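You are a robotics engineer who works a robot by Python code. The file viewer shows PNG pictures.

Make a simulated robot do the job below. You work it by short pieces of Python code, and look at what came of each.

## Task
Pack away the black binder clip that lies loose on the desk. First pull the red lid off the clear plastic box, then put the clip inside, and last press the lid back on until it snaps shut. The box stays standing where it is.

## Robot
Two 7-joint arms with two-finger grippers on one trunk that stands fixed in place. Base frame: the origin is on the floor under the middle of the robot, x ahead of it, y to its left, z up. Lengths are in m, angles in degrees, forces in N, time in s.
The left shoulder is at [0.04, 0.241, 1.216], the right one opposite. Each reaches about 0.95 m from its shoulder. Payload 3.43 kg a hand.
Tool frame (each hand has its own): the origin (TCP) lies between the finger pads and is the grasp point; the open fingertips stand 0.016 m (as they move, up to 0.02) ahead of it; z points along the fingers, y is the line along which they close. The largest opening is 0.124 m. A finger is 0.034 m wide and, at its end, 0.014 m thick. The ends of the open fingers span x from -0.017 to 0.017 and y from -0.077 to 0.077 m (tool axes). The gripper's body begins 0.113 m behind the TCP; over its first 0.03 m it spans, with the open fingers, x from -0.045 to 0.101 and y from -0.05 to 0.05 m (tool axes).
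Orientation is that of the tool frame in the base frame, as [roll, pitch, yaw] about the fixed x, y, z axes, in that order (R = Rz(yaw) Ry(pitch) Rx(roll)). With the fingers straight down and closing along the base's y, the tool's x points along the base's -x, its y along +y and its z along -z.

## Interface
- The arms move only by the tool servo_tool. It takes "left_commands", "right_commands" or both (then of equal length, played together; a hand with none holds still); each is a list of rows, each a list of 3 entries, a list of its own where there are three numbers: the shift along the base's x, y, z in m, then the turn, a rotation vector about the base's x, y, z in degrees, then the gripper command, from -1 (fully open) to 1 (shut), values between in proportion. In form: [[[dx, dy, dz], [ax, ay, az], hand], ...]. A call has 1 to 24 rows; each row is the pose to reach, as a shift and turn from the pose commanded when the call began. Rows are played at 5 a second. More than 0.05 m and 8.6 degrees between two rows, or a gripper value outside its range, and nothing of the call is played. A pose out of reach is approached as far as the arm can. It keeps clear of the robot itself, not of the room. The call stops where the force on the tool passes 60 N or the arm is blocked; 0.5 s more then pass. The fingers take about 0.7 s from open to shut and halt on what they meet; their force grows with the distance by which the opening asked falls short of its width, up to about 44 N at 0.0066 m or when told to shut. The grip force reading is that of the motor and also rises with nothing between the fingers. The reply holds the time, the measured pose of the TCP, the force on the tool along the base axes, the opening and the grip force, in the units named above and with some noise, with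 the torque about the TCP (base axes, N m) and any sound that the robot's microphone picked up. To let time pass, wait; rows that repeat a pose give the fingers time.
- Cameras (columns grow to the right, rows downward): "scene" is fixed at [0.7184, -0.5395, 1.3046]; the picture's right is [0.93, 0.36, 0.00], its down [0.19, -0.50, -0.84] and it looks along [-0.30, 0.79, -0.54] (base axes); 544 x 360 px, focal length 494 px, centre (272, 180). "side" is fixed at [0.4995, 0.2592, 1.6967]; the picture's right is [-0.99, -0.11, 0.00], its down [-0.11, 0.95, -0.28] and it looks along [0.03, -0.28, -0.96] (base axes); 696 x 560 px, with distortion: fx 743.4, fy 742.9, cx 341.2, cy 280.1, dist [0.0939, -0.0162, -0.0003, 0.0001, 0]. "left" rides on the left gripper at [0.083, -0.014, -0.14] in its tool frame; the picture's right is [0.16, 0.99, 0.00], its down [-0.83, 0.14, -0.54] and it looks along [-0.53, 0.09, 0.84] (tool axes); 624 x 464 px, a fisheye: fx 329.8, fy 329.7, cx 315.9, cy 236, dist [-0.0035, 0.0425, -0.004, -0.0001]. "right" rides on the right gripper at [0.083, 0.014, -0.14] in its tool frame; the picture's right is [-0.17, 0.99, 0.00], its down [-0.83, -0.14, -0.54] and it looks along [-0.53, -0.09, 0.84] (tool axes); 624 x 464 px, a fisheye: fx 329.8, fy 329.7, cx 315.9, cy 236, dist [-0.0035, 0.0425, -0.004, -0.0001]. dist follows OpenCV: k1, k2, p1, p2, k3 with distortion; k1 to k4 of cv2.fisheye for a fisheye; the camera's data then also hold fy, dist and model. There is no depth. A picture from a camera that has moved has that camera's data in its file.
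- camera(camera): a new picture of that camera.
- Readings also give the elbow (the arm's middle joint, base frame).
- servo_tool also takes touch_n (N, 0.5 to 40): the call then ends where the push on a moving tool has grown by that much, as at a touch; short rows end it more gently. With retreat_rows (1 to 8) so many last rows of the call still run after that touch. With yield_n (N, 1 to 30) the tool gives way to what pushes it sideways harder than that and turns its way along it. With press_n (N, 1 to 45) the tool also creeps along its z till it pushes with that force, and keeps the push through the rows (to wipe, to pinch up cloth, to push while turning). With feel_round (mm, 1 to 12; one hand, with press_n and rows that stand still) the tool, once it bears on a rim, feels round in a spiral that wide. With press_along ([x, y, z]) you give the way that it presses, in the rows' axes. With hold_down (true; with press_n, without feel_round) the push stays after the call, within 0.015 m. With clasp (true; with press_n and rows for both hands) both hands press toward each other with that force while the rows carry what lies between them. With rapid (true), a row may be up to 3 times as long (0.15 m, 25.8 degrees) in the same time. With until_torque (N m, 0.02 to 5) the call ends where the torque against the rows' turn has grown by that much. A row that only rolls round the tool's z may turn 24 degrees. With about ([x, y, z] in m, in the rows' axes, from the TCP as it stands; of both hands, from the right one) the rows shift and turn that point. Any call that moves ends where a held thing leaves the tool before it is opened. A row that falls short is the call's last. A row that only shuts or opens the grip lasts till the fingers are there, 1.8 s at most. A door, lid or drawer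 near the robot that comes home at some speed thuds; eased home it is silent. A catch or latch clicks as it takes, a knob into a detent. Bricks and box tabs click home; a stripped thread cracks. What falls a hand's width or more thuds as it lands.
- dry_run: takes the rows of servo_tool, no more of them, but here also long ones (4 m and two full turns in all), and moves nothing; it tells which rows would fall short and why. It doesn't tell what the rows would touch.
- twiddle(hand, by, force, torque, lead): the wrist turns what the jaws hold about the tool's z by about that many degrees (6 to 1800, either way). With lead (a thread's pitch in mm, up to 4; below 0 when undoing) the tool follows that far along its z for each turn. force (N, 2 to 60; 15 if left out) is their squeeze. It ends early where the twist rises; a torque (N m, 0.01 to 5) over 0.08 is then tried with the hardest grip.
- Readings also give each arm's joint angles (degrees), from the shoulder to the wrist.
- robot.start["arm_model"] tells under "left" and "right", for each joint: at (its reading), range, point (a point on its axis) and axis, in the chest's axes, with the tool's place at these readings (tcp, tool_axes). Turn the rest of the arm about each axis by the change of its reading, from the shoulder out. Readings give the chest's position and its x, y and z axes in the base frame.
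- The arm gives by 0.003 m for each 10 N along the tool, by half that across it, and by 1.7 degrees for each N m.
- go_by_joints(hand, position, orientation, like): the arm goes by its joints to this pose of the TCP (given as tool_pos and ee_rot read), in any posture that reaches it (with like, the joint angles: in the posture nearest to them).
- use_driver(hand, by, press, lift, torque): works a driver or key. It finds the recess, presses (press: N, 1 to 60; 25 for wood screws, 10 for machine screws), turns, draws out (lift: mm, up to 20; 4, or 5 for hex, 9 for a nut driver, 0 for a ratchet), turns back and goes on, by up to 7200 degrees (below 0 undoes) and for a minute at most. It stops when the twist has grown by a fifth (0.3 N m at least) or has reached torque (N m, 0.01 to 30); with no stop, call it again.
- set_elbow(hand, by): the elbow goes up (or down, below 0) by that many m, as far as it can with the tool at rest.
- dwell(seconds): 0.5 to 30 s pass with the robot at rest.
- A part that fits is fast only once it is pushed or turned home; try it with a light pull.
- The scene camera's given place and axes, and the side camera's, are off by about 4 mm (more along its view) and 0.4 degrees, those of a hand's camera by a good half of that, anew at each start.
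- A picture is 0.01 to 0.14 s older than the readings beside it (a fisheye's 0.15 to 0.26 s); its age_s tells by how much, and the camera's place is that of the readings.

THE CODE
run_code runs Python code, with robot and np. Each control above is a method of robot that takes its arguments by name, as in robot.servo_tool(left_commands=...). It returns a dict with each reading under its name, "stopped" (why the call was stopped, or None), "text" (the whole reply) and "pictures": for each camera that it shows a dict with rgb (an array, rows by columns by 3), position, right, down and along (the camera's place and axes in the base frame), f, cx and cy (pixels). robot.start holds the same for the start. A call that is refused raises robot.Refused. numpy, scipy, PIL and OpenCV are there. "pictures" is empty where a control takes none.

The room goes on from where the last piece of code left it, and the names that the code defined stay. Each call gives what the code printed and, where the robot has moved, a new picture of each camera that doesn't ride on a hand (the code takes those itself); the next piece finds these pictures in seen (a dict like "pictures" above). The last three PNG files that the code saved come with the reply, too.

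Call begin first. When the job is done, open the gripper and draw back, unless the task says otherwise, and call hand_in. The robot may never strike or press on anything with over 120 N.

Request:
begin()

```text
The code runs in /workdir/runs/start0.
clock: 0.0
left_tool_pos: [0.5324, 0.3362, 1.0409]
left_ee_rot: [179.9, 0.0, -174.8]
left_force: [0.1, -0.5, -0.6]
left_moment: [-0.01, -0.01, -0.03]
left_gripper_width: 0.124
left_grip_force: 0.2
left_joint angles: [87.1, 56.2, -74.8, 98.4, 136.6, -129.0, 93.4]
left_elbow: [0.2689, 0.5271, 1.2101]
right_tool_pos: [0.3994, -0.1157, 1.1169]
right_ee_rot: [180.0, 0.0, -175.0]
right_force: [-0.4, 0.2, 0.1]
right_moment: [0.0, 0.0, 0.02]
right_gripper_width: 0.1238
right_grip_force: 0.0
right_joint angles: [100.9, 36.5, -77.0, 119.2, -118.4, 128.3, -145.2]
right_elbow: [0.3427, -0.4353, 1.2832]
chest position: [0.0007, 0.0004, 1.2156]
chest axes: [[1.0, 0.0, 0.0], [0.0, 1.0, 0.0], [0.0, 0.0, 1.0]]
at 0 s; pictures: scene, side
```

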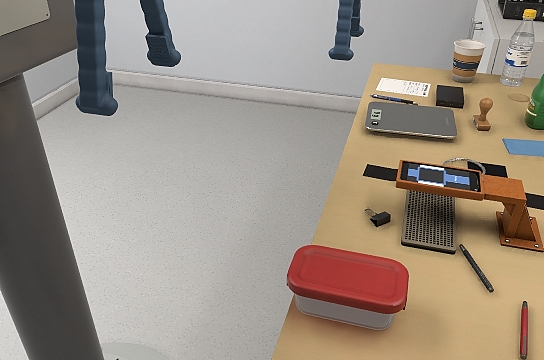

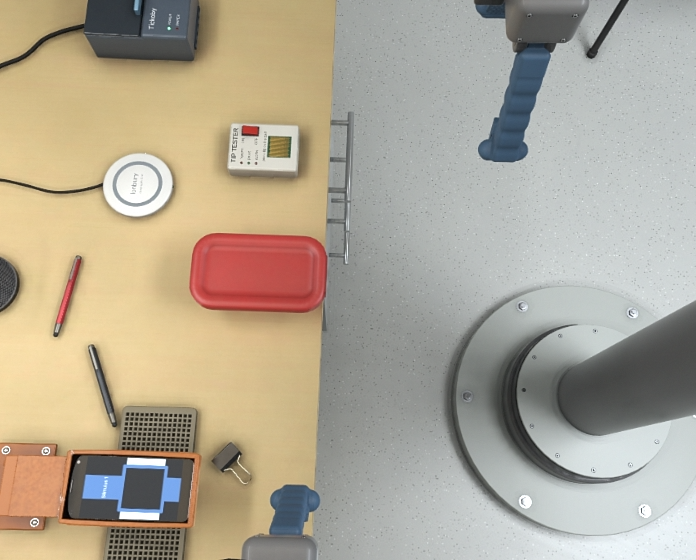

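```python
from PIL import Image
import cv2, json
st=robot.start
print(st.keys())
print(st['text'])
print(st['arm_model'])
for k,p in st['pictures'].items():
    print(k,{a:b for a,b in p.items() if a!='rgb'})
def save(p,name,scale=2,crop=None):
    im=Image.fromarray(np.asarray(p['rgb']).astype(np.uint8))
    if crop: im=im.crop(crop)
    im=im.resize((int(im.width*scale),int(im.height*scale)),Image.LANCZOS)
    im.save(name)
L=robot.camera(camera='left'); R=robot.camera(camera='right')
print(L['text']); 
for r in (L,R):
    for k,p in r['pictures'].items():
        print(k,{a:b for a,b in p.items() if a!='rgb'})
save(L['pictures']['left'],'l.png',1.5); save(R['pictures']['right'],'r.png',1.5)
save(st['pictures']['scene'],'s.png',4,(260,150,544,360))
```

```text
dict_keys(['stopped', 'text', 'clock', 'left_tool_pos', 'left_ee_rot', 'left_force', 'left_moment', 'left_gripper_width', 'left_grip_force', 'left_joint angles', 'left_elbow', 'right_tool_pos', 'right_ee_rot', 'right_force', 'right_moment', 'right_gripper_width', 'right_grip_force', 'right_joint angles', 'right_elbow', 'chest position', 'chest axes', 'pictures', 'arm_model'])
clock: 0.0
left_tool_pos: [0.5324, 0.3362, 1.0409]
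left_ee_rot: [179.9, 0.0, -174.8]
left_force: [0.1, -0.5, -0.6]
left_moment: [-0.01, -0.01, -0.03]
left_gripper_width: 0.124
left_grip_force: 0.2
left_joint angles: [87.1, 56.2, -74.8, 98.4, 136.6, -129.0, 93.4]
left_elbow: [0.2689, 0.5271, 1.2101]
right_tool_pos: [0.3994, -0.1157, 1.1169]
right_ee_rot: [180.0, 0.0, -175.0]
right_force: [-0.4, 0.2, 0.1]
right_moment: [0.0, 0.0, 0.02]
right_gripper_width: 0.1238
right_grip_force: 0.0
right_joint angles: [100.9, 36.5, -77.0, 119.2, -118.4, 128.3, -145.2]
right_elbow: [0.3427, -0.4353, 1.2832]
chest position: [0.0007, 0.0004, 1.2156]
chest axes: [[1.0, 0.0, 0.0], [0.0, 1.0, 0.0], [0.0, 0.0, 1.0]]
{'left': {'at': [87.08, 56.22, -74.85, 98.37, 136.55, -128.96, 93.35], 'range': [[-66.0, 170.0], [-23.0, 147.0], [-147.0, 147.0], [2.0, 144.0], [-164.0, 164.0], [-164.0, 164.0], [-172.0, 172.0]], 'point': [[0.04, 0.1683, 0.0], [0.04, 0.2412, 0.0], [0.101, 0.3326, -0.0031], [0.2689, 0.5289, -0.0035], [0.3669, 0.4827, 0.0202], [0.531, 0.3352, 0.0704], [0.531, 0.3352, 0.0154]], 'axis': [[0.0, -1.0, 0.0], [0.051, 0.0, 0.9987], [-0.5553, -0.8311, 0.0284], [0.1677, -0.1453, -0.9751], [-0.725, 0.652, -0.2219], [-0.8658, -0.0257, 0.4997], [-0.0006, 0.0003, 1.0]], 'slides': [False, False, False, False, False, False, False], 'tcp': [0.5311, 0.3351, -0.1746], 'tool_axes': [[-0.9961, -0.0882, -0.0006], [-0.0882, 0.9961, -0.0004], [0.0006, -0.0003, -1.0]]}, 'right': {'at': [100.94, 36.52, -76.99, 119.24, -118.36, 128.31, -145.24], 'range': [[-66.0, 170.0], [-23.0, 147.0], [-147.0, 147.0], [2.0, 144.0], [-164.0, 164.0], [-164.0, 164.0], [-172.0, 172.0]], 'point': [[0.04, -0.1684, 0.0], [0.04, -0.2413, 0.0], [0.1267, -0.3066, 0.0168], [0.3455, -0.4348, 0.0662], [0.3829, -0.3353, 0.0982], [0.3996, -0.115, 0.1467], [0.3996, -0.115, 0.0917]], 'axis':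 [[0.0, -1.0, 0.0], [0.1897, 0.0, -0.9818], [0.789, -0.5951, 0.1525], [-0.3164, -0.1809, 0.9312], [0.074, 0.9739, 0.2144], [-0.5534, 0.6658, -0.5005], [0.0002, -0.0002, -1.0]], 'slides': [False, False, False, False, False, False, False], 'tcp': [0.3997, -0.1151, -0.0983], 'tool_axes': [[-0.9962, -0.0867, -0.0002], [-0.0867, 0.9962, -0.0003], [0.0002, -0.0002, -1.0]]}}
scene {'position': array([ 0.7184, -0.5395,  1.3046]), 'right': array([0.9328, 0.3604, 0.    ]), 'down': array([ 0.194 , -0.5021, -0.8428]), 'along': array([-0.3038,  0.7861, -0.5382]), 'f': 494.5, 'cx': 272.0, 'cy': 180.0, 'age_s': 0.022}
right {'position': array([ 0.316 , -0.1082,  1.2567]), 'right': array([7.810e-02, 9.969e-01, 2.000e-04]), 'down': array([ 0.8398, -0.0658,  0.5389]), 'along': array([ 0.5373, -0.0419, -0.8423]), 'f': 329.8, 'cx': 315.9, 'cy': 236.0, 'fy': 329.7, 'dist': array([-0.0035,  0.0425, -0.004 , -0.0001]), 'model': 'fisheye', 'age_s': 0.21}
left {'position': array([0.4489, 0.3149, 1.1804]), 'right': array([-2.534e-01,  9.673e-01, -4.000e-04]), 'down': array([0.8144, 0.2136, 0.5396]), 'along': array([ 0.5221,  0.1364, -0.8419]), 'f': 329.8, 'cx': 315.9, 'cy': 236.0, 'fy': 329.7, 'dist': array([-0.0035,  0.0425, -0.004 , -0.0001]), 'model': 'fisheye', 'age_s': 0.218}
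side {'position': array([0.4995, 0.2592, 1.6967]), 'right': array([-0.9937, -0.1117,  0.    ]), 'down': array([-0.1072,  0.9543, -0.2791]), 'along': array([ 0.0312, -0.2773, -0.9603]), 'f': 743.4, 'cx': 341.2, 'cy': 280.1, 'fy': 742.9, 'dist': array([ 0.0939, -0.0162, -0.0003,  0.0001,  0.    ]), 'model': 'radial', 'age_s': 0.031}
taken
left {'position': array([0.4489, 0.3149, 1.1804]), 'right': array([-2.534e-01,  9.673e-01, -4.000e-04]), 'down': array([0.8144, 0.2136, 0.5396]), 'along': array([ 0.5221,  0.1364, -0.8419]), 'f': 329.8, 'cx': 315.9, 'cy': 236.0, 'fy': 329.7, 'dist': array([-0.0035,  0.0425, -0.004 , -0.0001]), 'model': 'fisheye', 'age_s': 0.218}
right {'position': array([ 0.316 , -0.1082,  1.2567]), 'right': array([7.810e-02, 9.969e-01, 2.000e-04]), 'down': array([ 0.8398, -0.0658,  0.5389]), 'along': array([ 0.5373, -0.0419, -0.8423]), 'f': 329.8, 'cx': 315.9, 'cy': 236.0, 'fy': 329.7, 'dist': array([-0.0035,  0.0425, -0.004 , -0.0001]), 'model': 'fisheye', 'age_s': 0.21}
at 0 s; pictures: l.png, r.png, s.png
```

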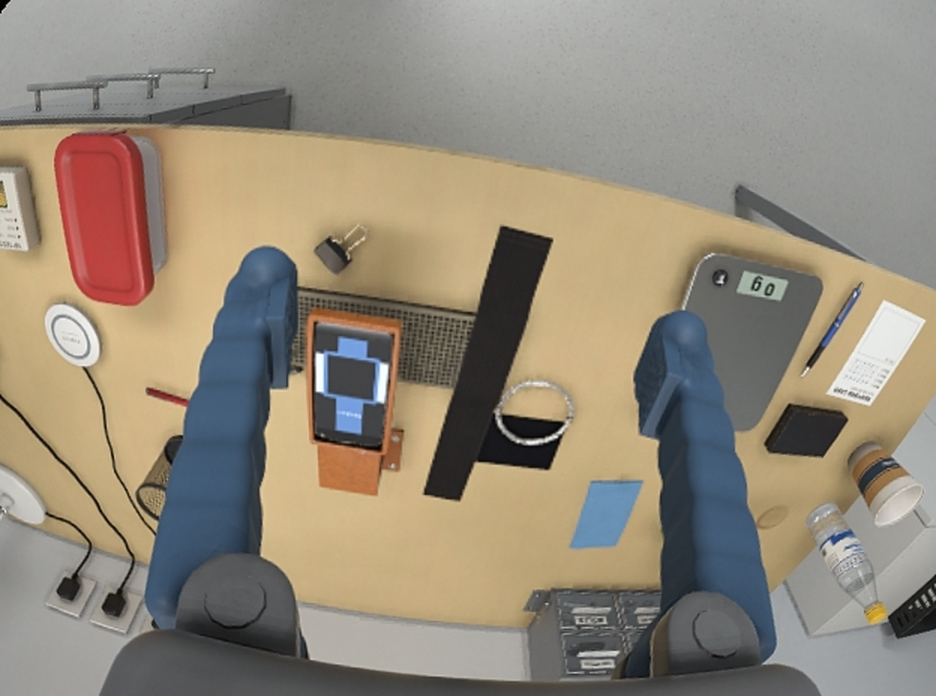

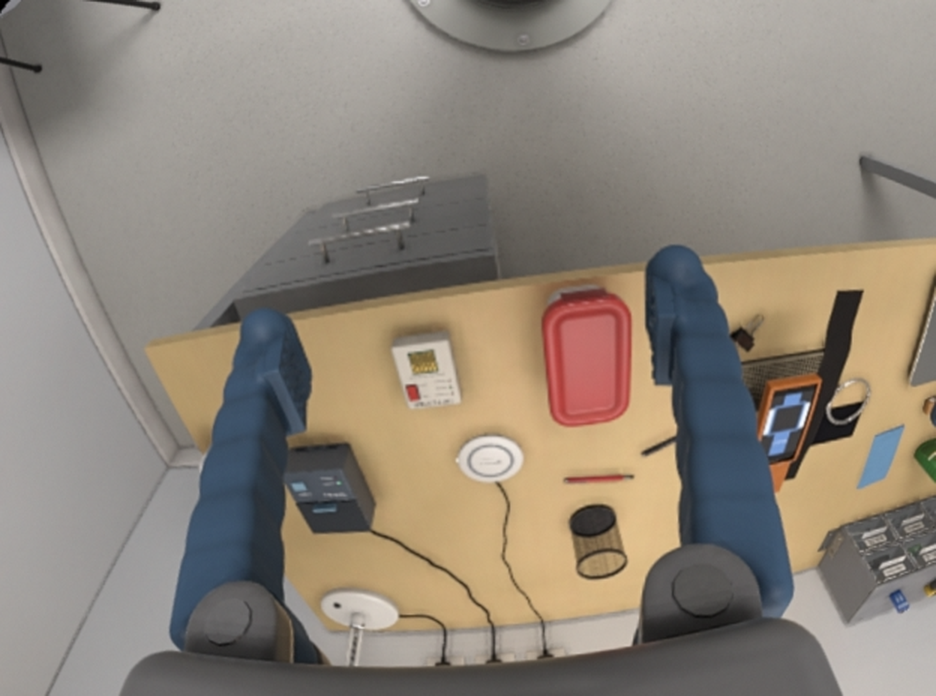

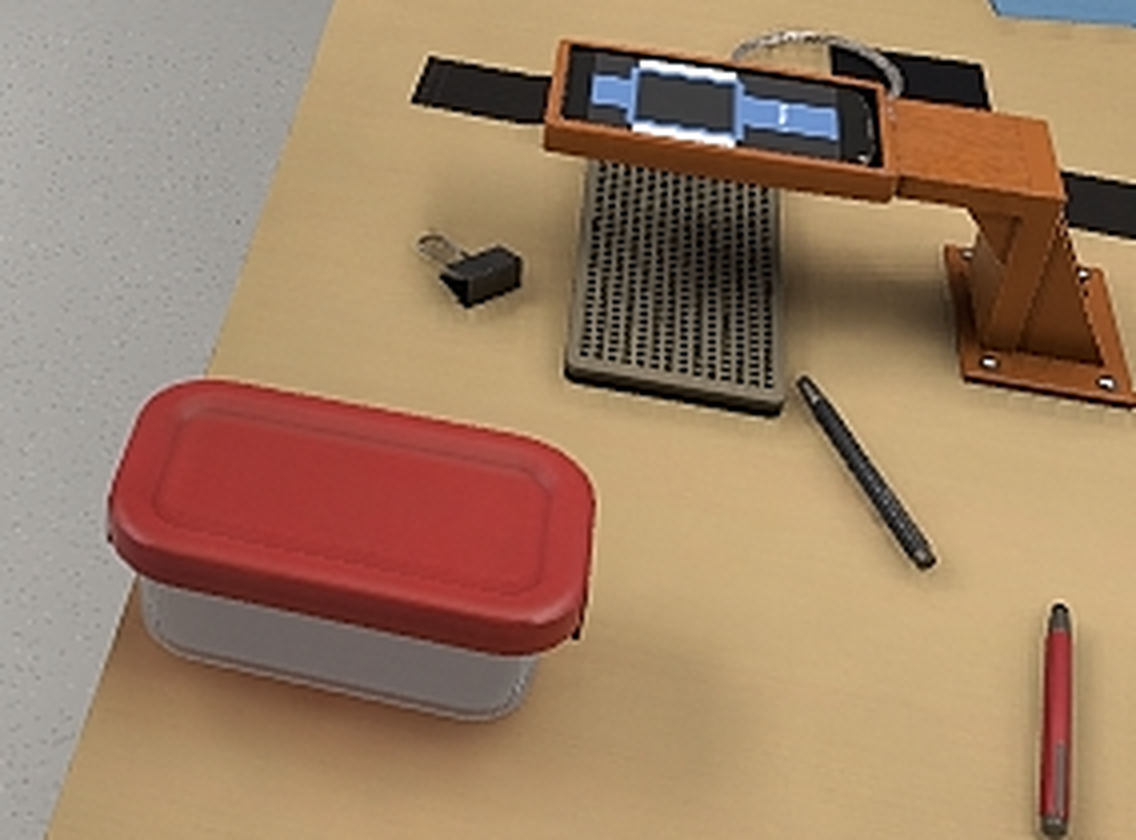

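```python
def ray(p,u,v):
    f=p['f']; fy=p.get('fy',f); m=p.get('model')
    K=np.array([[f,0,p['cx']],[0,fy,p['cy']],[0,0,1.]])
    pt=np.array([[[u,v]]],float)
    if m=='fisheye': x,y=cv2.fisheye.undistortPoints(pt,K,np.array(p['dist'],float))[0,0]
    elif m=='radial': x,y=cv2.undistortPoints(pt,K,np.array(p['dist'],float))[0,0]
    else: x,y=(u-p['cx'])/f,(v-p['cy'])/fy
    d=x*np.array(p['right'])+y*np.array(p['down'])+np.array(p['along'])
    return np.array(p['position']),d/np.linalg.norm(d)
def proj(p,X):
    X=np.atleast_2d(X)-np.array(p['position'])
    c=np.stack([X@p['right'],X@p['down'],X@p['along']],1)
    f=p['f']; fy=p.get('fy',f); m=p.get('model')
    K=np.array([[f,0,p['cx']],[0,fy,p['cy']],[0,0,1.]])
    if m=='fisheye':
        r=np.hypot(c[:,0],c[:,1]); th=np.arctan2(r,c[:,2]); k=p['dist']
        td=th*(1+k[0]*th**2+k[1]*th**4+k[2]*th**6+k[3]*th**8)
        return np.stack([f*td*c[:,0]/r+p['cx'],fy*td*c[:,1]/r+p['cy']],1)
    d=np.array(p['dist'],float) if m=='radial' else np.zeros(5)
    return cv2.projectPoints(c.reshape(-1,1,3),np.zeros(3),np.zeros(3),K,d)[0].reshape(-1,2)
def onz(p,u,v,z):
    o,d=ray(p,u,v); return o+d*(z-o[2])/d[2]
def tri(*obs):
    A=np.zeros((3,3));b=np.zeros(3);rs=[]
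    for p,u,v in obs:
        o,d=ray(p,u,v);M=np.eye(3)-np.outer(d,d);A+=M;b+=M@o;rs.append((o,M))
    X=np.linalg.solve(A,b)
    return X,[round(float(np.linalg.norm(M@(X-o))),4) for o,M in rs]
np.set_printoptions(precision=4,suppress=True)
S0=st['pictures']['scene'];D0=st['pictures']['side'];L0=L['pictures']['left'];R0=R['pictures']['right']
print('clip',tri((S0,260+485/4,150+280/4),(D0,226,456),(L0,333/1.5,256/1.5),(R0,743/1.5,338/1.5)))
print('redpen tip',tri((S0,260+1060/4,150+605/4),(D0,56,336),(R0,633/1.5,477/1.5)))
print('blackpen tip',tri((S0,260+803/4,150+378/4),(D0,114,426)))
print('blackpen tip2',tri((S0,260+930/4,150+565/4),(D0,92,346),(R0,643/1.5,453/1.5)))
print('lid centre',tri((S0,260+353/4,150+500/4),(D0,259,272),(L0,103/1.5,217/1.5),(R0,587/1.5,358/1.5)))
save(D0,'a.png',5,(170,210,370,340))
save(L0,'b.png',6,(20,70,170,220))
save(R0,'c.png',7,(340,170,450,300))
```

```text
clip (array([0.6451, 0.2256, 0.7439]), [0.003, 0.002, 0.0003, 0.0008])
redpen tip (array([0.8865, 0.0979, 0.7453]), [0.0021, 0.0021, 0.0026])
blackpen tip (array([0.7882, 0.2042, 0.744 ]), [0.0028, 0.0028])
blackpen tip2 (array([0.8401, 0.1068, 0.7415]), [0.0012, 0.0007, 0.001])
lid centre (array([ 0.6291, -0.0015,  0.7959]), [0.0024, 0.0044, 0.0025, 0.0037])
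at 0 s; pictures: a.png, b.png, c.png
```

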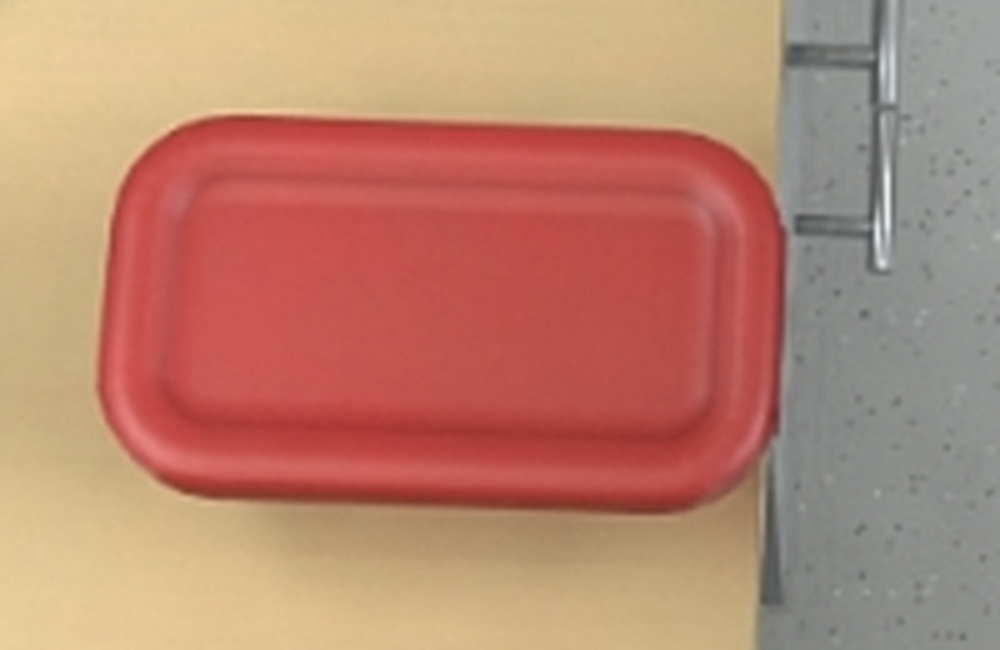

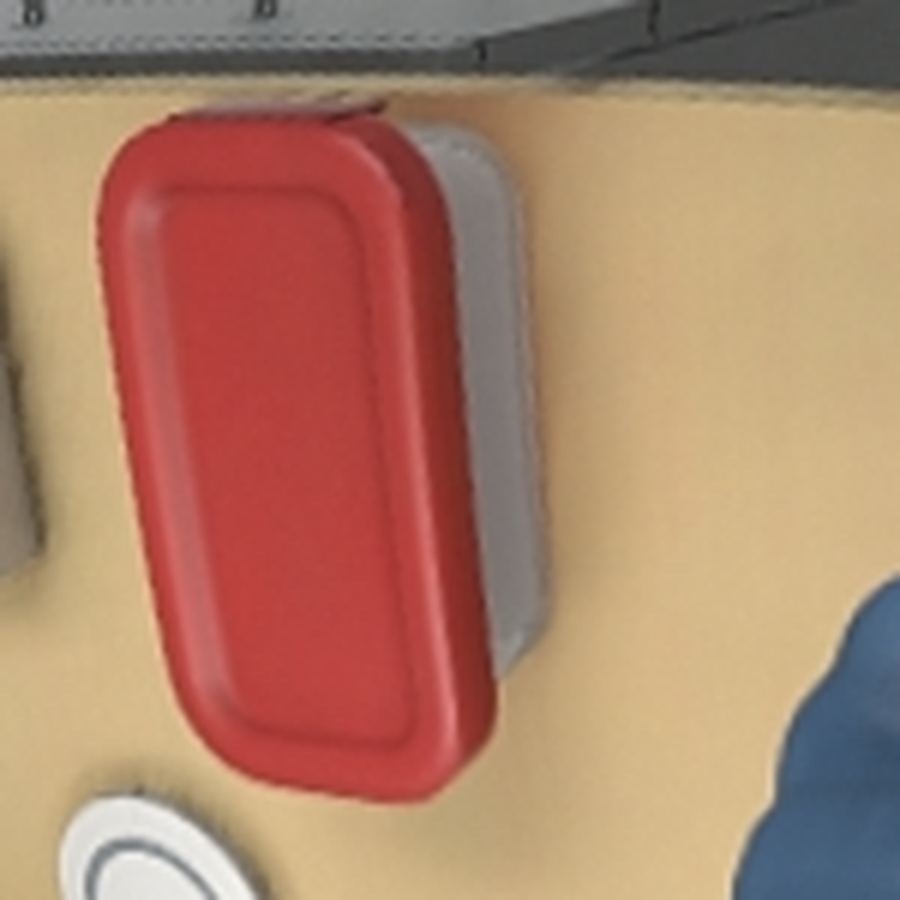

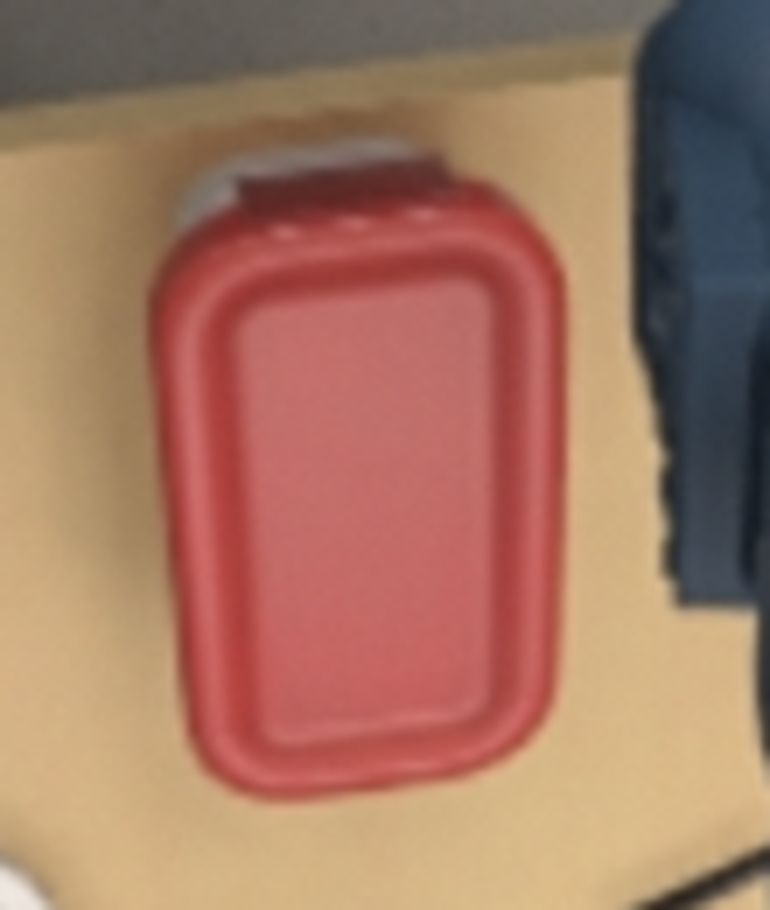

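```python
from scipy.spatial.transform import Rotation as Rot
state={'r':st}
grip={'left':-1.,'right':-1.}
def upd(r):
    if 'left_tool_pos' in r: state['r']=r
    return r
def pose(h):
    r=state['r']; return np.array(r[h+'_tool_pos'],float),Rot.from_euler('xyz',r[h+'_ee_rot'],degrees=True)
def Rdown(yaw=0): # fingers down, closing along base y turned by yaw
    return Rot.from_euler('xyz',[180,0,180+yaw],degrees=True)
def Raxes(z,x):
    z=np.array(z,float);z/=np.linalg.norm(z);x=np.array(x,float);x-=z*(x@z);x/=np.linalg.norm(x)
    return Rot.from_matrix(np.stack([x,np.cross(z,x),z],1))
def Rh(yaw=0,tilt=0): # fingers ahead, tilted down by tilt, camera on top
    return Rot.from_euler('z',yaw,degrees=True)*Rot.from_euler('y',tilt,degrees=True)*Raxes([1,0,0],[0,0,1])
def delta(h,p,Rt):
    p0,R0_=pose(h)
    dp=np.array(p,float)-p0 if p is not None else np.zeros(3)
    rv=np.degrees((Rt*R0_.inv()).as_rotvec()) if Rt is not None else np.zeros(3)
    return dp,rv
def dry(h,p,Rt,n=8):
    dp,rv=delta(h,p,Rt)
    rows=[[list(dp*(i+1)/n),list(rv*(i+1)/n),grip[h]] for i in range(n)]
    r=robot.dry_run(**{h+'_commands':rows}); print(r['text']); return r
def brief(r,hs=('left','right')):
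    print('t',r.get('clock'),'stopped:',r.get('stopped'))
    for h in hs:
        print(' ',h,r[h+'_tool_pos'],r[h+'_ee_rot'],'F',r[h+'_force'],'M',r[h+'_moment'],'w',r[h+'_gripper_width'],'gf',r[h+'_grip_force'])
    for l in r['text'].split('\n'):
        if not l.startswith(('left_','right_','chest','clock')): print('  |',l)
def move(h,p=None,Rt=None,g=None,step=0.03,astep=7,quiet=False,**kw):
    if g is not None: grip[h]=g
    while True:
        dp,rv=delta(h,p,Rt)
        n=max(1,int(np.ceil(max(np.linalg.norm(dp)/step,np.linalg.norm(rv)/astep))))
        m=min(n,24)
        rows=[[[float(a) for a in dp*(i+1)/n],[float(a) for a in rv*(i+1)/n],grip[h]] for i in range(m)]
        r=upd(robot.servo_tool(**{h+'_commands':rows},**kw))
        if m==n or r['stopped']: break
        if np.linalg.norm(delta(h,p,Rt)[0])>np.linalg.norm(dp)*(1-m/n)+0.02: break
    if not quiet or r['stopped']: brief(r,(h,))
    return r
def cam(c): return robot.camera(camera=c)['pictures'][c]
print(Rh().as_euler('xyz',degrees=True))
dry('left',[0.45,0.02,0.80],Rh(5,0),16)
dry('left',[0.59,0.0,0.76],Rh(5,0),16)
dry('right',[0.59,0.0,0.76],Rh(5,0),16)
dry('right',[0.63,0.0,0.80],Rdown(5),16)
```

```text
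[180. -90.   0.]
left hand would fall short: row 14, 15, 16 (row 14: the arm would meet the robot's body; short by 0.004 m and 2.0 degrees; another posture of the arm reaches the last pose)
left hand would fall short: row 14, 15, 16 (row 14: the arm would meet the robot's body; short by 0.009 m and 4.0 degrees; another posture of the arm reaches the last pose)
every row is in reach
every row is in reach
at 0 s; pictures: scene, side
```

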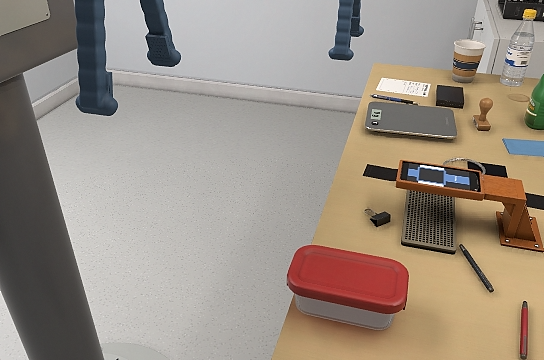

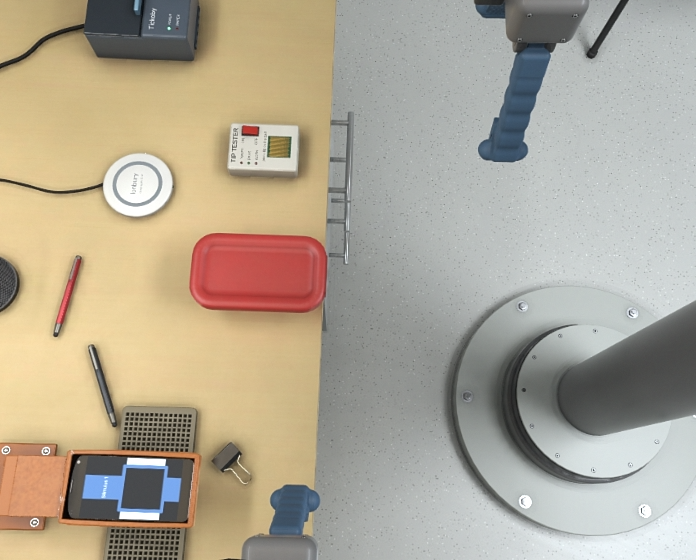

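```python
r=dry('right',[0.47,-0.02,0.80],Rh(5,10),16)
if 'every row is in reach' in r['text']:
    r=move('right',[0.47,-0.02,0.80],Rh(5,10),step=0.025,astep=6)
    print(r['right_joint angles'],r['right_elbow'])
    R1=cam('right'); save(R1,'r.png',2)
```

```text
right hand would fall short: row 11, 12, 13, 14, 15, 16 (row 11: joint 5 at its end (1 is at the shoulder); short by 0.015 m and 9.0 degrees; another posture of the arm reaches the last pose)
at 0 s; pictures: scene, side
```

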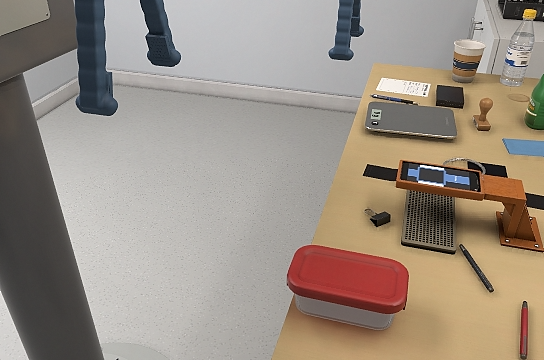

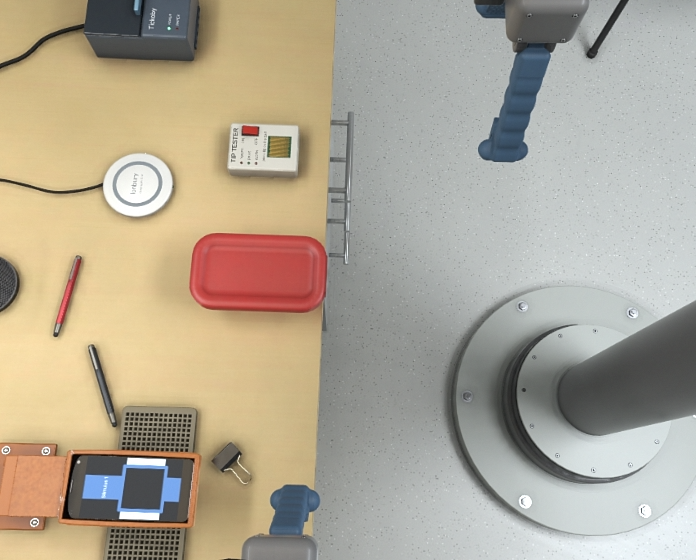

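```python
from scipy.optimize import least_squares
AM=st['arm_model'];CH=np.array(st['chest position'])
def fk(h,q,full=False):
    m=AM[h];Rm=np.eye(3);t=np.zeros(3);pts=[]
    for i in range(7):
        a=np.array(m['axis'][i]);a=a/np.linalg.norm(a);p=np.array(m['point'][i])
        pts.append(Rm@p+t+CH)
        Ri=Rot.from_rotvec(a*np.radians(q[i]-m['at'][i])).as_matrix()
        t=t+Rm@(p-Ri@p);Rm=Rm@Ri
    P=Rm@np.array(m['tcp'])+t+CH
    Rt=Rm@np.array(m['tool_axes']).T
    return (P,Rt,pts) if full else (P,Rt)
def ik(h,p,Rt,q0,elz=None,w=1e-4):
    rg=np.array(AM[h]['range']);q0=np.clip(q0,rg[:,0]+1e-3,rg[:,1]-1e-3)
    def f(q):
        P,Rm,pts=fk(h,q,True)
        e=[*(P-p),*(0.3*(Rot.from_matrix(Rm)*Rt.inv()).as_rotvec()),*(w*np.radians(q-q0))]
        if elz is not None: e.append(0.05*(pts[3][2]-elz))
        return e
    s=least_squares(f,q0,bounds=(rg[:,0],rg[:,1]),max_nfev=60)
    return s.x,np.linalg.norm(s.fun[:6])
rng=np.random.default_rng(0)
for h in ('right','left'):
  for p in ([0.59,0,0.76],[0.48,-0.01,0.76]):
    print(h,p);sols=[]
    rg=np.array(AM[h]['range'])
    for k in range(14):
        q,e=ik(h,np.array(p),Rh(5,0),rng.uniform(rg[:,0],rg[:,1])*0.8)
        if e<1e-3: print('  ',np.round(q),fk(h,q,True)[2][3])
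```

```text
right [0.59, 0, 0.76]
   [  44.   13. -107.   76.  101.   95.   93.] [ 0.2882 -0.2913  0.9485]
   [  -3.  -14.  -17.   76. -138.  -23.  -44.] [ 0.0508 -0.1404  0.8621]
   [ -5. -20. -10.  76.   9.  20. 142.] [ 0.0441 -0.1121  0.8713]
   [  -3.  -14.  -18.   76. -137.  -23.  -45.] [ 0.0512 -0.1415  0.8618]
   [ 14.   8. -57.  76. -70. -57. -57.] [ 0.1454 -0.2676  0.8642]
   [ 30.  14. -84.  76. -43. -79. -45.] [ 0.2264 -0.2985  0.9036]
   [ 28.  14. -81.  76. -46. -77. -46.] [ 0.2173 -0.2972  0.8981]
   [  45.   12. -108.   76.  -20.  -96.  -29.] [ 0.2914 -0.29    0.9512]
   [  4.  -1. -37.  76. -95. -39. -60.] [ 0.0886 -0.2138  0.8521]
right [0.48, -0.01, 0.76]
   [ -5.   9. -49.  90. -84. -53. -62.] [ 0.0272 -0.2764  0.8499]
   [ 15.  19. -78.  90.  80.  82.  82.] [ 0.1366 -0.3302  0.8721]
   [ 21.  20. -87.  90.  82.  90.  81.] [ 0.1678 -0.3344  0.8836]
   [-22. -17. -16.  90.   7.  22. 142.] [-0.0605 -0.1274  0.8809]
   [ -18.   -7.  -26.   90. -127.  -29.  -51.] [-0.045  -0.1799  0.8633]
   [ -14.    0.  -36.   90. -105.  -38.  -60.] [-0.0202 -0.2248  0.8534]
left [0.59, 0, 0.76]
   [ 15.   2. -58.  70. -65. -70. -55.] [0.1513 0.229  0.8652]
   [   0.  -14.  -25.   70. -111.  -42.  -57.] [0.0712 0.1377 0.8642]
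   [ 14.   2. -57.  70. -66. -69. -56.] [0.1475 0.2265 0.8641]
   [ 31.   8. -86.  70.  92.  92.  84.] [0.2334 0.2589 0.9029]
   [ 36.   8. -93.  70.  95.  98.  84.] [0.2537 0.2591 0.9165]
   [ 28.   7. -81.  70. -39. -89. -44.] [0.2191 0.257  0.8945]
   [ 27.   7. -79.  70. -40. -88. -45.] [0.2151 0.2562 0.8923]
left [0.48, -0.01, 0.76]
   [ 14.   9. -78.  83.  75.  94.  75.] [0.1379 0.2713 0.8623]
   [-15. -13. -30.  83.  42.  46. 100.] [-0.0266  0.1455  0.8671]
   [  35.    9. -106.   83.  -11. -122.  -25.] [0.2415 0.2678 0.9087]
   [ -14.  -11.  -33.   83. -110.  -48.  -58.] [-0.0208  0.1558  0.8634]
   [ -6.  -2. -47.  83. -87. -62. -60.] [0.0211 0.2082 0.85  ]
   [ -18.  -19.  -23.   83. -131.  -39.  -49.] [-0.0406  0.1116  0.8814]
   [ 12.   9. -74.  83.  74.  91.  75.] [0.1248 0.2679 0.8587]
   [-20. -23. -18.  83.  18.  36. 119.] [-0.046   0.0899  0.8921]
   [  19.   10.  -84.   83.  -40. -101.  -45.] [0.1619 0.2753 0.8701]
   [  1.   4. -59.  83. -71. -75. -58.] [0.0647 0.2415 0.8487]
   [  2.   4. -59.  83.  67.  76.  80.] [0.0667 0.2427 0.8489]
   [ 10.   8. -71.  83.  73.  88.  76.] [0.1131 0.2642 0.8558]
at 0 s; pictures: none, as the robot has not moved
```

```python
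q0=np.array(state['r']['right_joint angles'])
pt=np.array([0.50,-0.08,0.95])
q1,e=ik('right',pt,Rh(5,0),np.array([25,15,-75,90,-55,-70,-50.]));print(np.round(q1),e)
for s in np.linspace(0,1,11):
    P,Rm,pts=fk('right',q0+(q1-q0)*s,True);print(round(s,1),P,Rm[:,2],pts[3],pts[5])
```

```text
[ 18.  33. -67. 127. -32. -83. -78.] 1.1745485692956533e-06
0.0 [ 0.4007 -0.1146  1.117 ] [ 0.0001 -0.0001 -1.    ] [ 0.3463 -0.4343  1.2816] [ 0.4006 -0.1145  1.362 ]
0.1 [ 0.3972 -0.052   1.0765] [-0.0596  0.2464 -0.9673] [ 0.3537 -0.4325  1.2373] [ 0.4118 -0.1123  1.3135]
0.2 [0.3802 0.0146 1.0571] [-0.1483  0.5103 -0.8471] [ 0.3547 -0.4307  1.1923] [ 0.4165 -0.1104  1.2647]
0.3 [0.3624 0.0744 1.0621] [-0.2147  0.747  -0.6292] [ 0.3492 -0.4289  1.1475] [ 0.415  -0.1086  1.2163]
0.4 [0.3571 0.1178 1.0857] [-0.2048  0.9177 -0.3405] [ 0.3373 -0.4272  1.1037] [ 0.4073 -0.107   1.1691]
0.5 [0.3728 0.1383 1.1144] [-0.0861  0.9955 -0.0391] [ 0.3191 -0.4254  1.062 ] [ 0.3939 -0.1056  1.124 ]
0.6 [0.4086 0.1331 1.1316] [0.1372 0.9692 0.2045] [ 0.2951 -0.4236  1.0232] [ 0.375  -0.1044  1.0816]
0.7 [0.4546 0.1032 1.1239] [0.4222 0.8432 0.3328] [ 0.2657 -0.4218  0.9881] [ 0.3512 -0.1034  1.0425]
0.8 [0.4949 0.0532 1.0861] [0.7016 0.6355 0.3224] [ 0.2315 -0.4201  0.9574] [ 0.3231 -0.1025  1.0072]
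0.9 [ 0.5134 -0.0104  1.0235] [0.9075 0.3731 0.193 ] [ 0.1931 -0.4183  0.9319] [ 0.2911 -0.1019  0.9763]
1.0 [ 0.5  -0.08  0.95] [0.9962 0.0871 0.    ] [ 0.1513 -0.4165  0.9122] [ 0.2559 -0.1014  0.95  ]
at 0 s; pictures: none, as the robot has not moved
```

```python
import warnings; warnings.filterwarnings('ignore')
Rt=Rh(5,10)
q1,e=ik('right',pt,Rt,q1);print(np.round(q1),e)
r=upd(robot.go_by_joints(hand='right',position=[float(a) for a in pt],orientation=[float(a) for a in Rt.as_euler('xyz',degrees=True)],like=[float(a) for a in q1]))
brief(r);print(r['right_joint angles'],r['right_elbow'])
R1=cam('right'); save(R1,'r.png',1.5)
dry('right',[0.47,-0.02,0.80],Rh(5,10),8)
```

```text
[ 19.  32. -63. 132. -15. -89. -87.] 3.588099611177063e-08
t 5.7 stopped: None
  left [0.5324, 0.3363, 1.0409] [179.9, 0.0, -174.8] F [-0.6, 0.3, 0.4] M [0.0, 0.0, -0.02] w 0.124 gf 0.1
  right [0.5001, -0.0795, 0.9499] [-178.9, -79.9, 4.0] F [-0.4, 0.8, -1.1] M [0.0, -0.01, 0.03] w 0.1238 gf 0.1
[43.5, 36.7, -88.8, 132.0, -1.1, -107.6, -60.2] [0.2539, -0.4369, 0.988]
every row is in reach
at 6 s; pictures: scene, side, r.png
```

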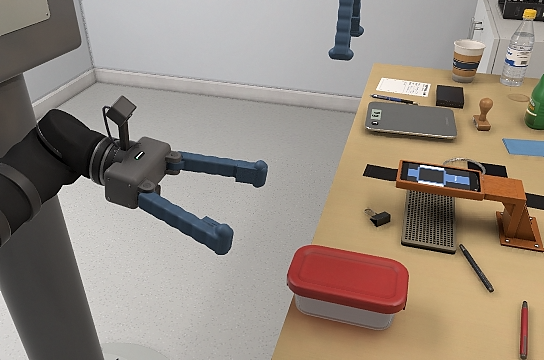

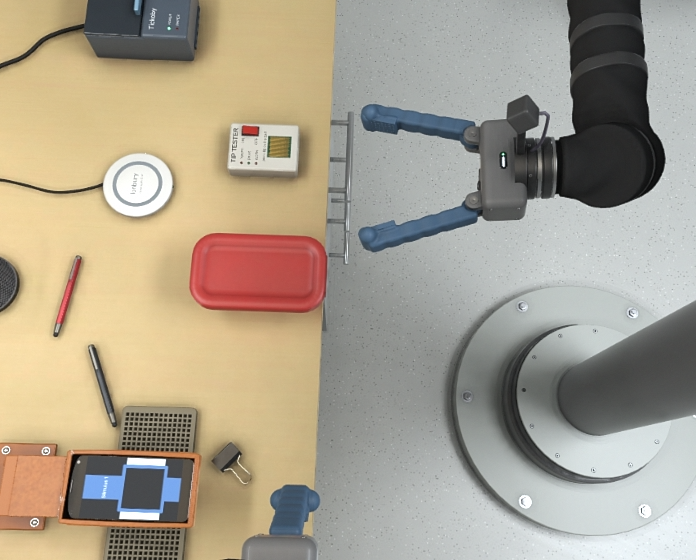

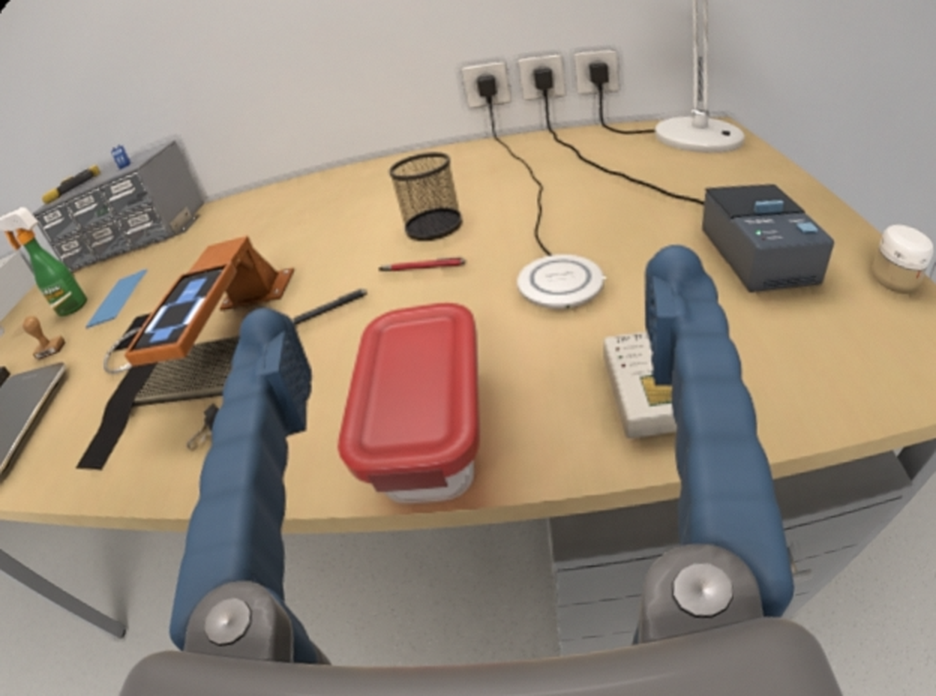

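```python
r=move('right',[0.49,-0.015,0.80],Rh(5,0),step=0.02)
print(r['right_joint angles'],r['right_elbow'])
R2=cam('right'); save(R2,'r.png',2)
r=dry('right',[0.50,-0.013,0.75],Rh(5,0),4)
```

```text
t 8.1 stopped: None
  right [0.4907, -0.0157, 0.7999] [-10.3, -89.7, -165.0] F [-0.1, 0.4, 0.2] M [-0.01, -0.04, 0.01] w 0.1238 gf 0.1
  | right joints allow a turn about the tool's z of: [240.0, -190.0]
[34.2, 21.5, -100.1, 97.5, -27.1, -104.2, -40.2] [0.2336, -0.3446, 0.9204]
every row is in reach
at 8 s; pictures: scene, side, r.png
```

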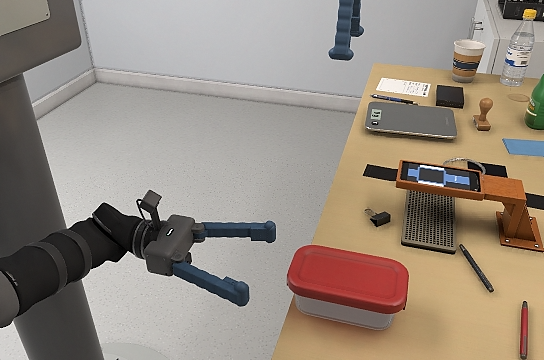

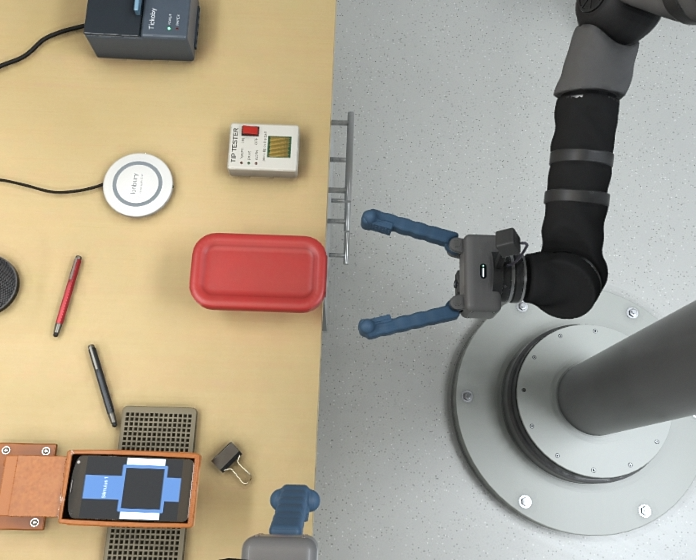

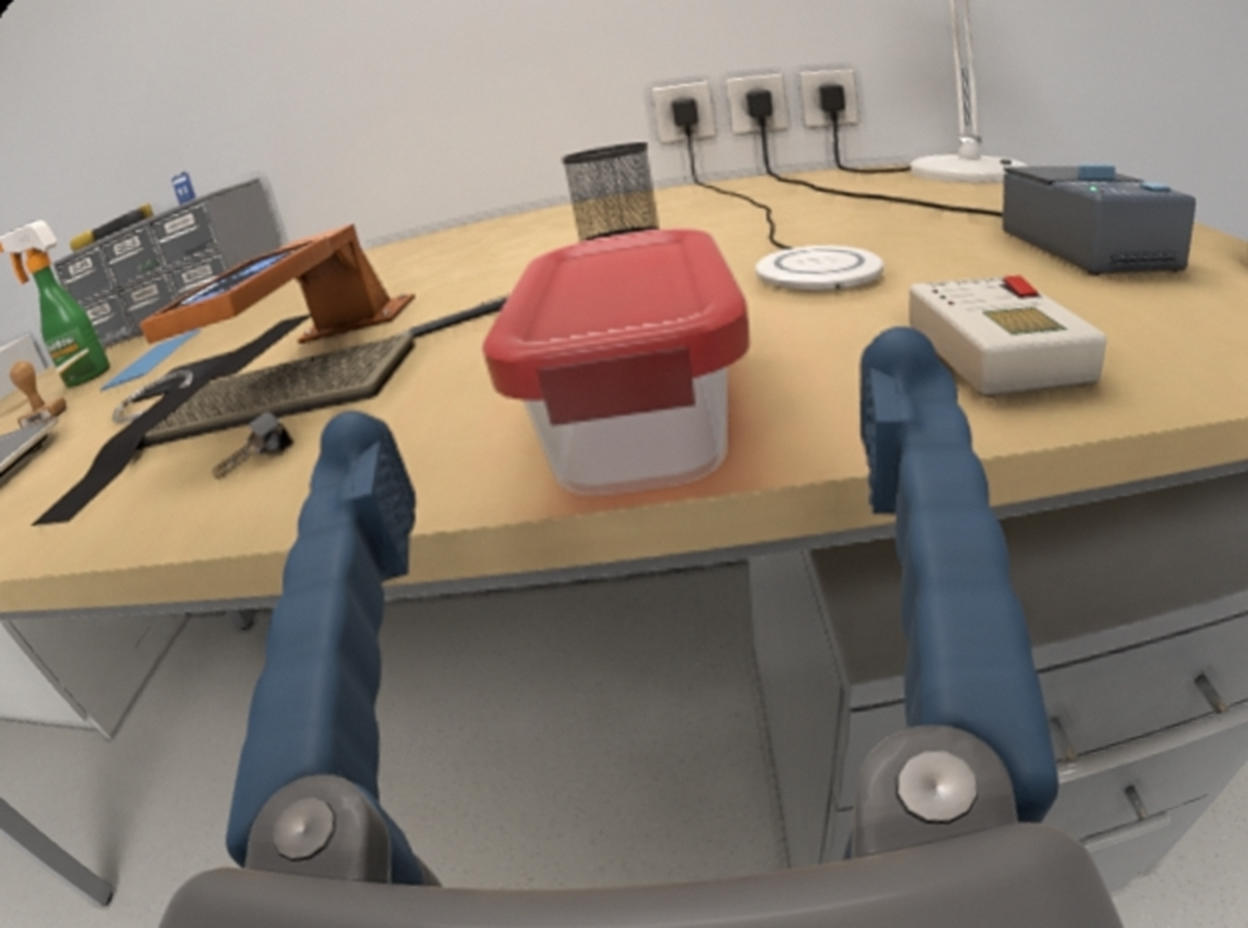

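```python
r=move('right',[0.505,-0.013,0.745],Rh(5,0),step=0.015)
R3=cam('right'); save(R3,'r.png',5,(210,50,410,230))
r=move('left',[0.63,0.02,0.93],Rdown(5),step=0.03)
print(r['left_joint angles'],r['left_elbow'])
L1=cam('left'); save(L1,'l.png',2)
```

```text
t 9.3 stopped: None
  right [0.5035, -0.0141, 0.7452] [171.2, -89.7, 13.8] F [0.2, -0.2, 0.0] M [0.0, -0.01, -0.02] w 0.1238 gf 0.0
  | right joints allow a turn about the tool's z of: [230.0, -180.0]
t 12.1 stopped: None
  left [0.6275, 0.0181, 0.9296] [179.9, -0.1, -174.9] F [-0.3, -0.1, -0.6] M [-0.01, 0.03, 0.02] w 0.124 gf 0.0
  | left joints allow a turn about the tool's z of: [280.0, -80.0]
[79.9, 8.2, -78.4, 62.2, 115.0, -115.8, 96.1] [0.3999, 0.2615, 1.156]
at 12 s; pictures: scene, side, r.png, l.png
```

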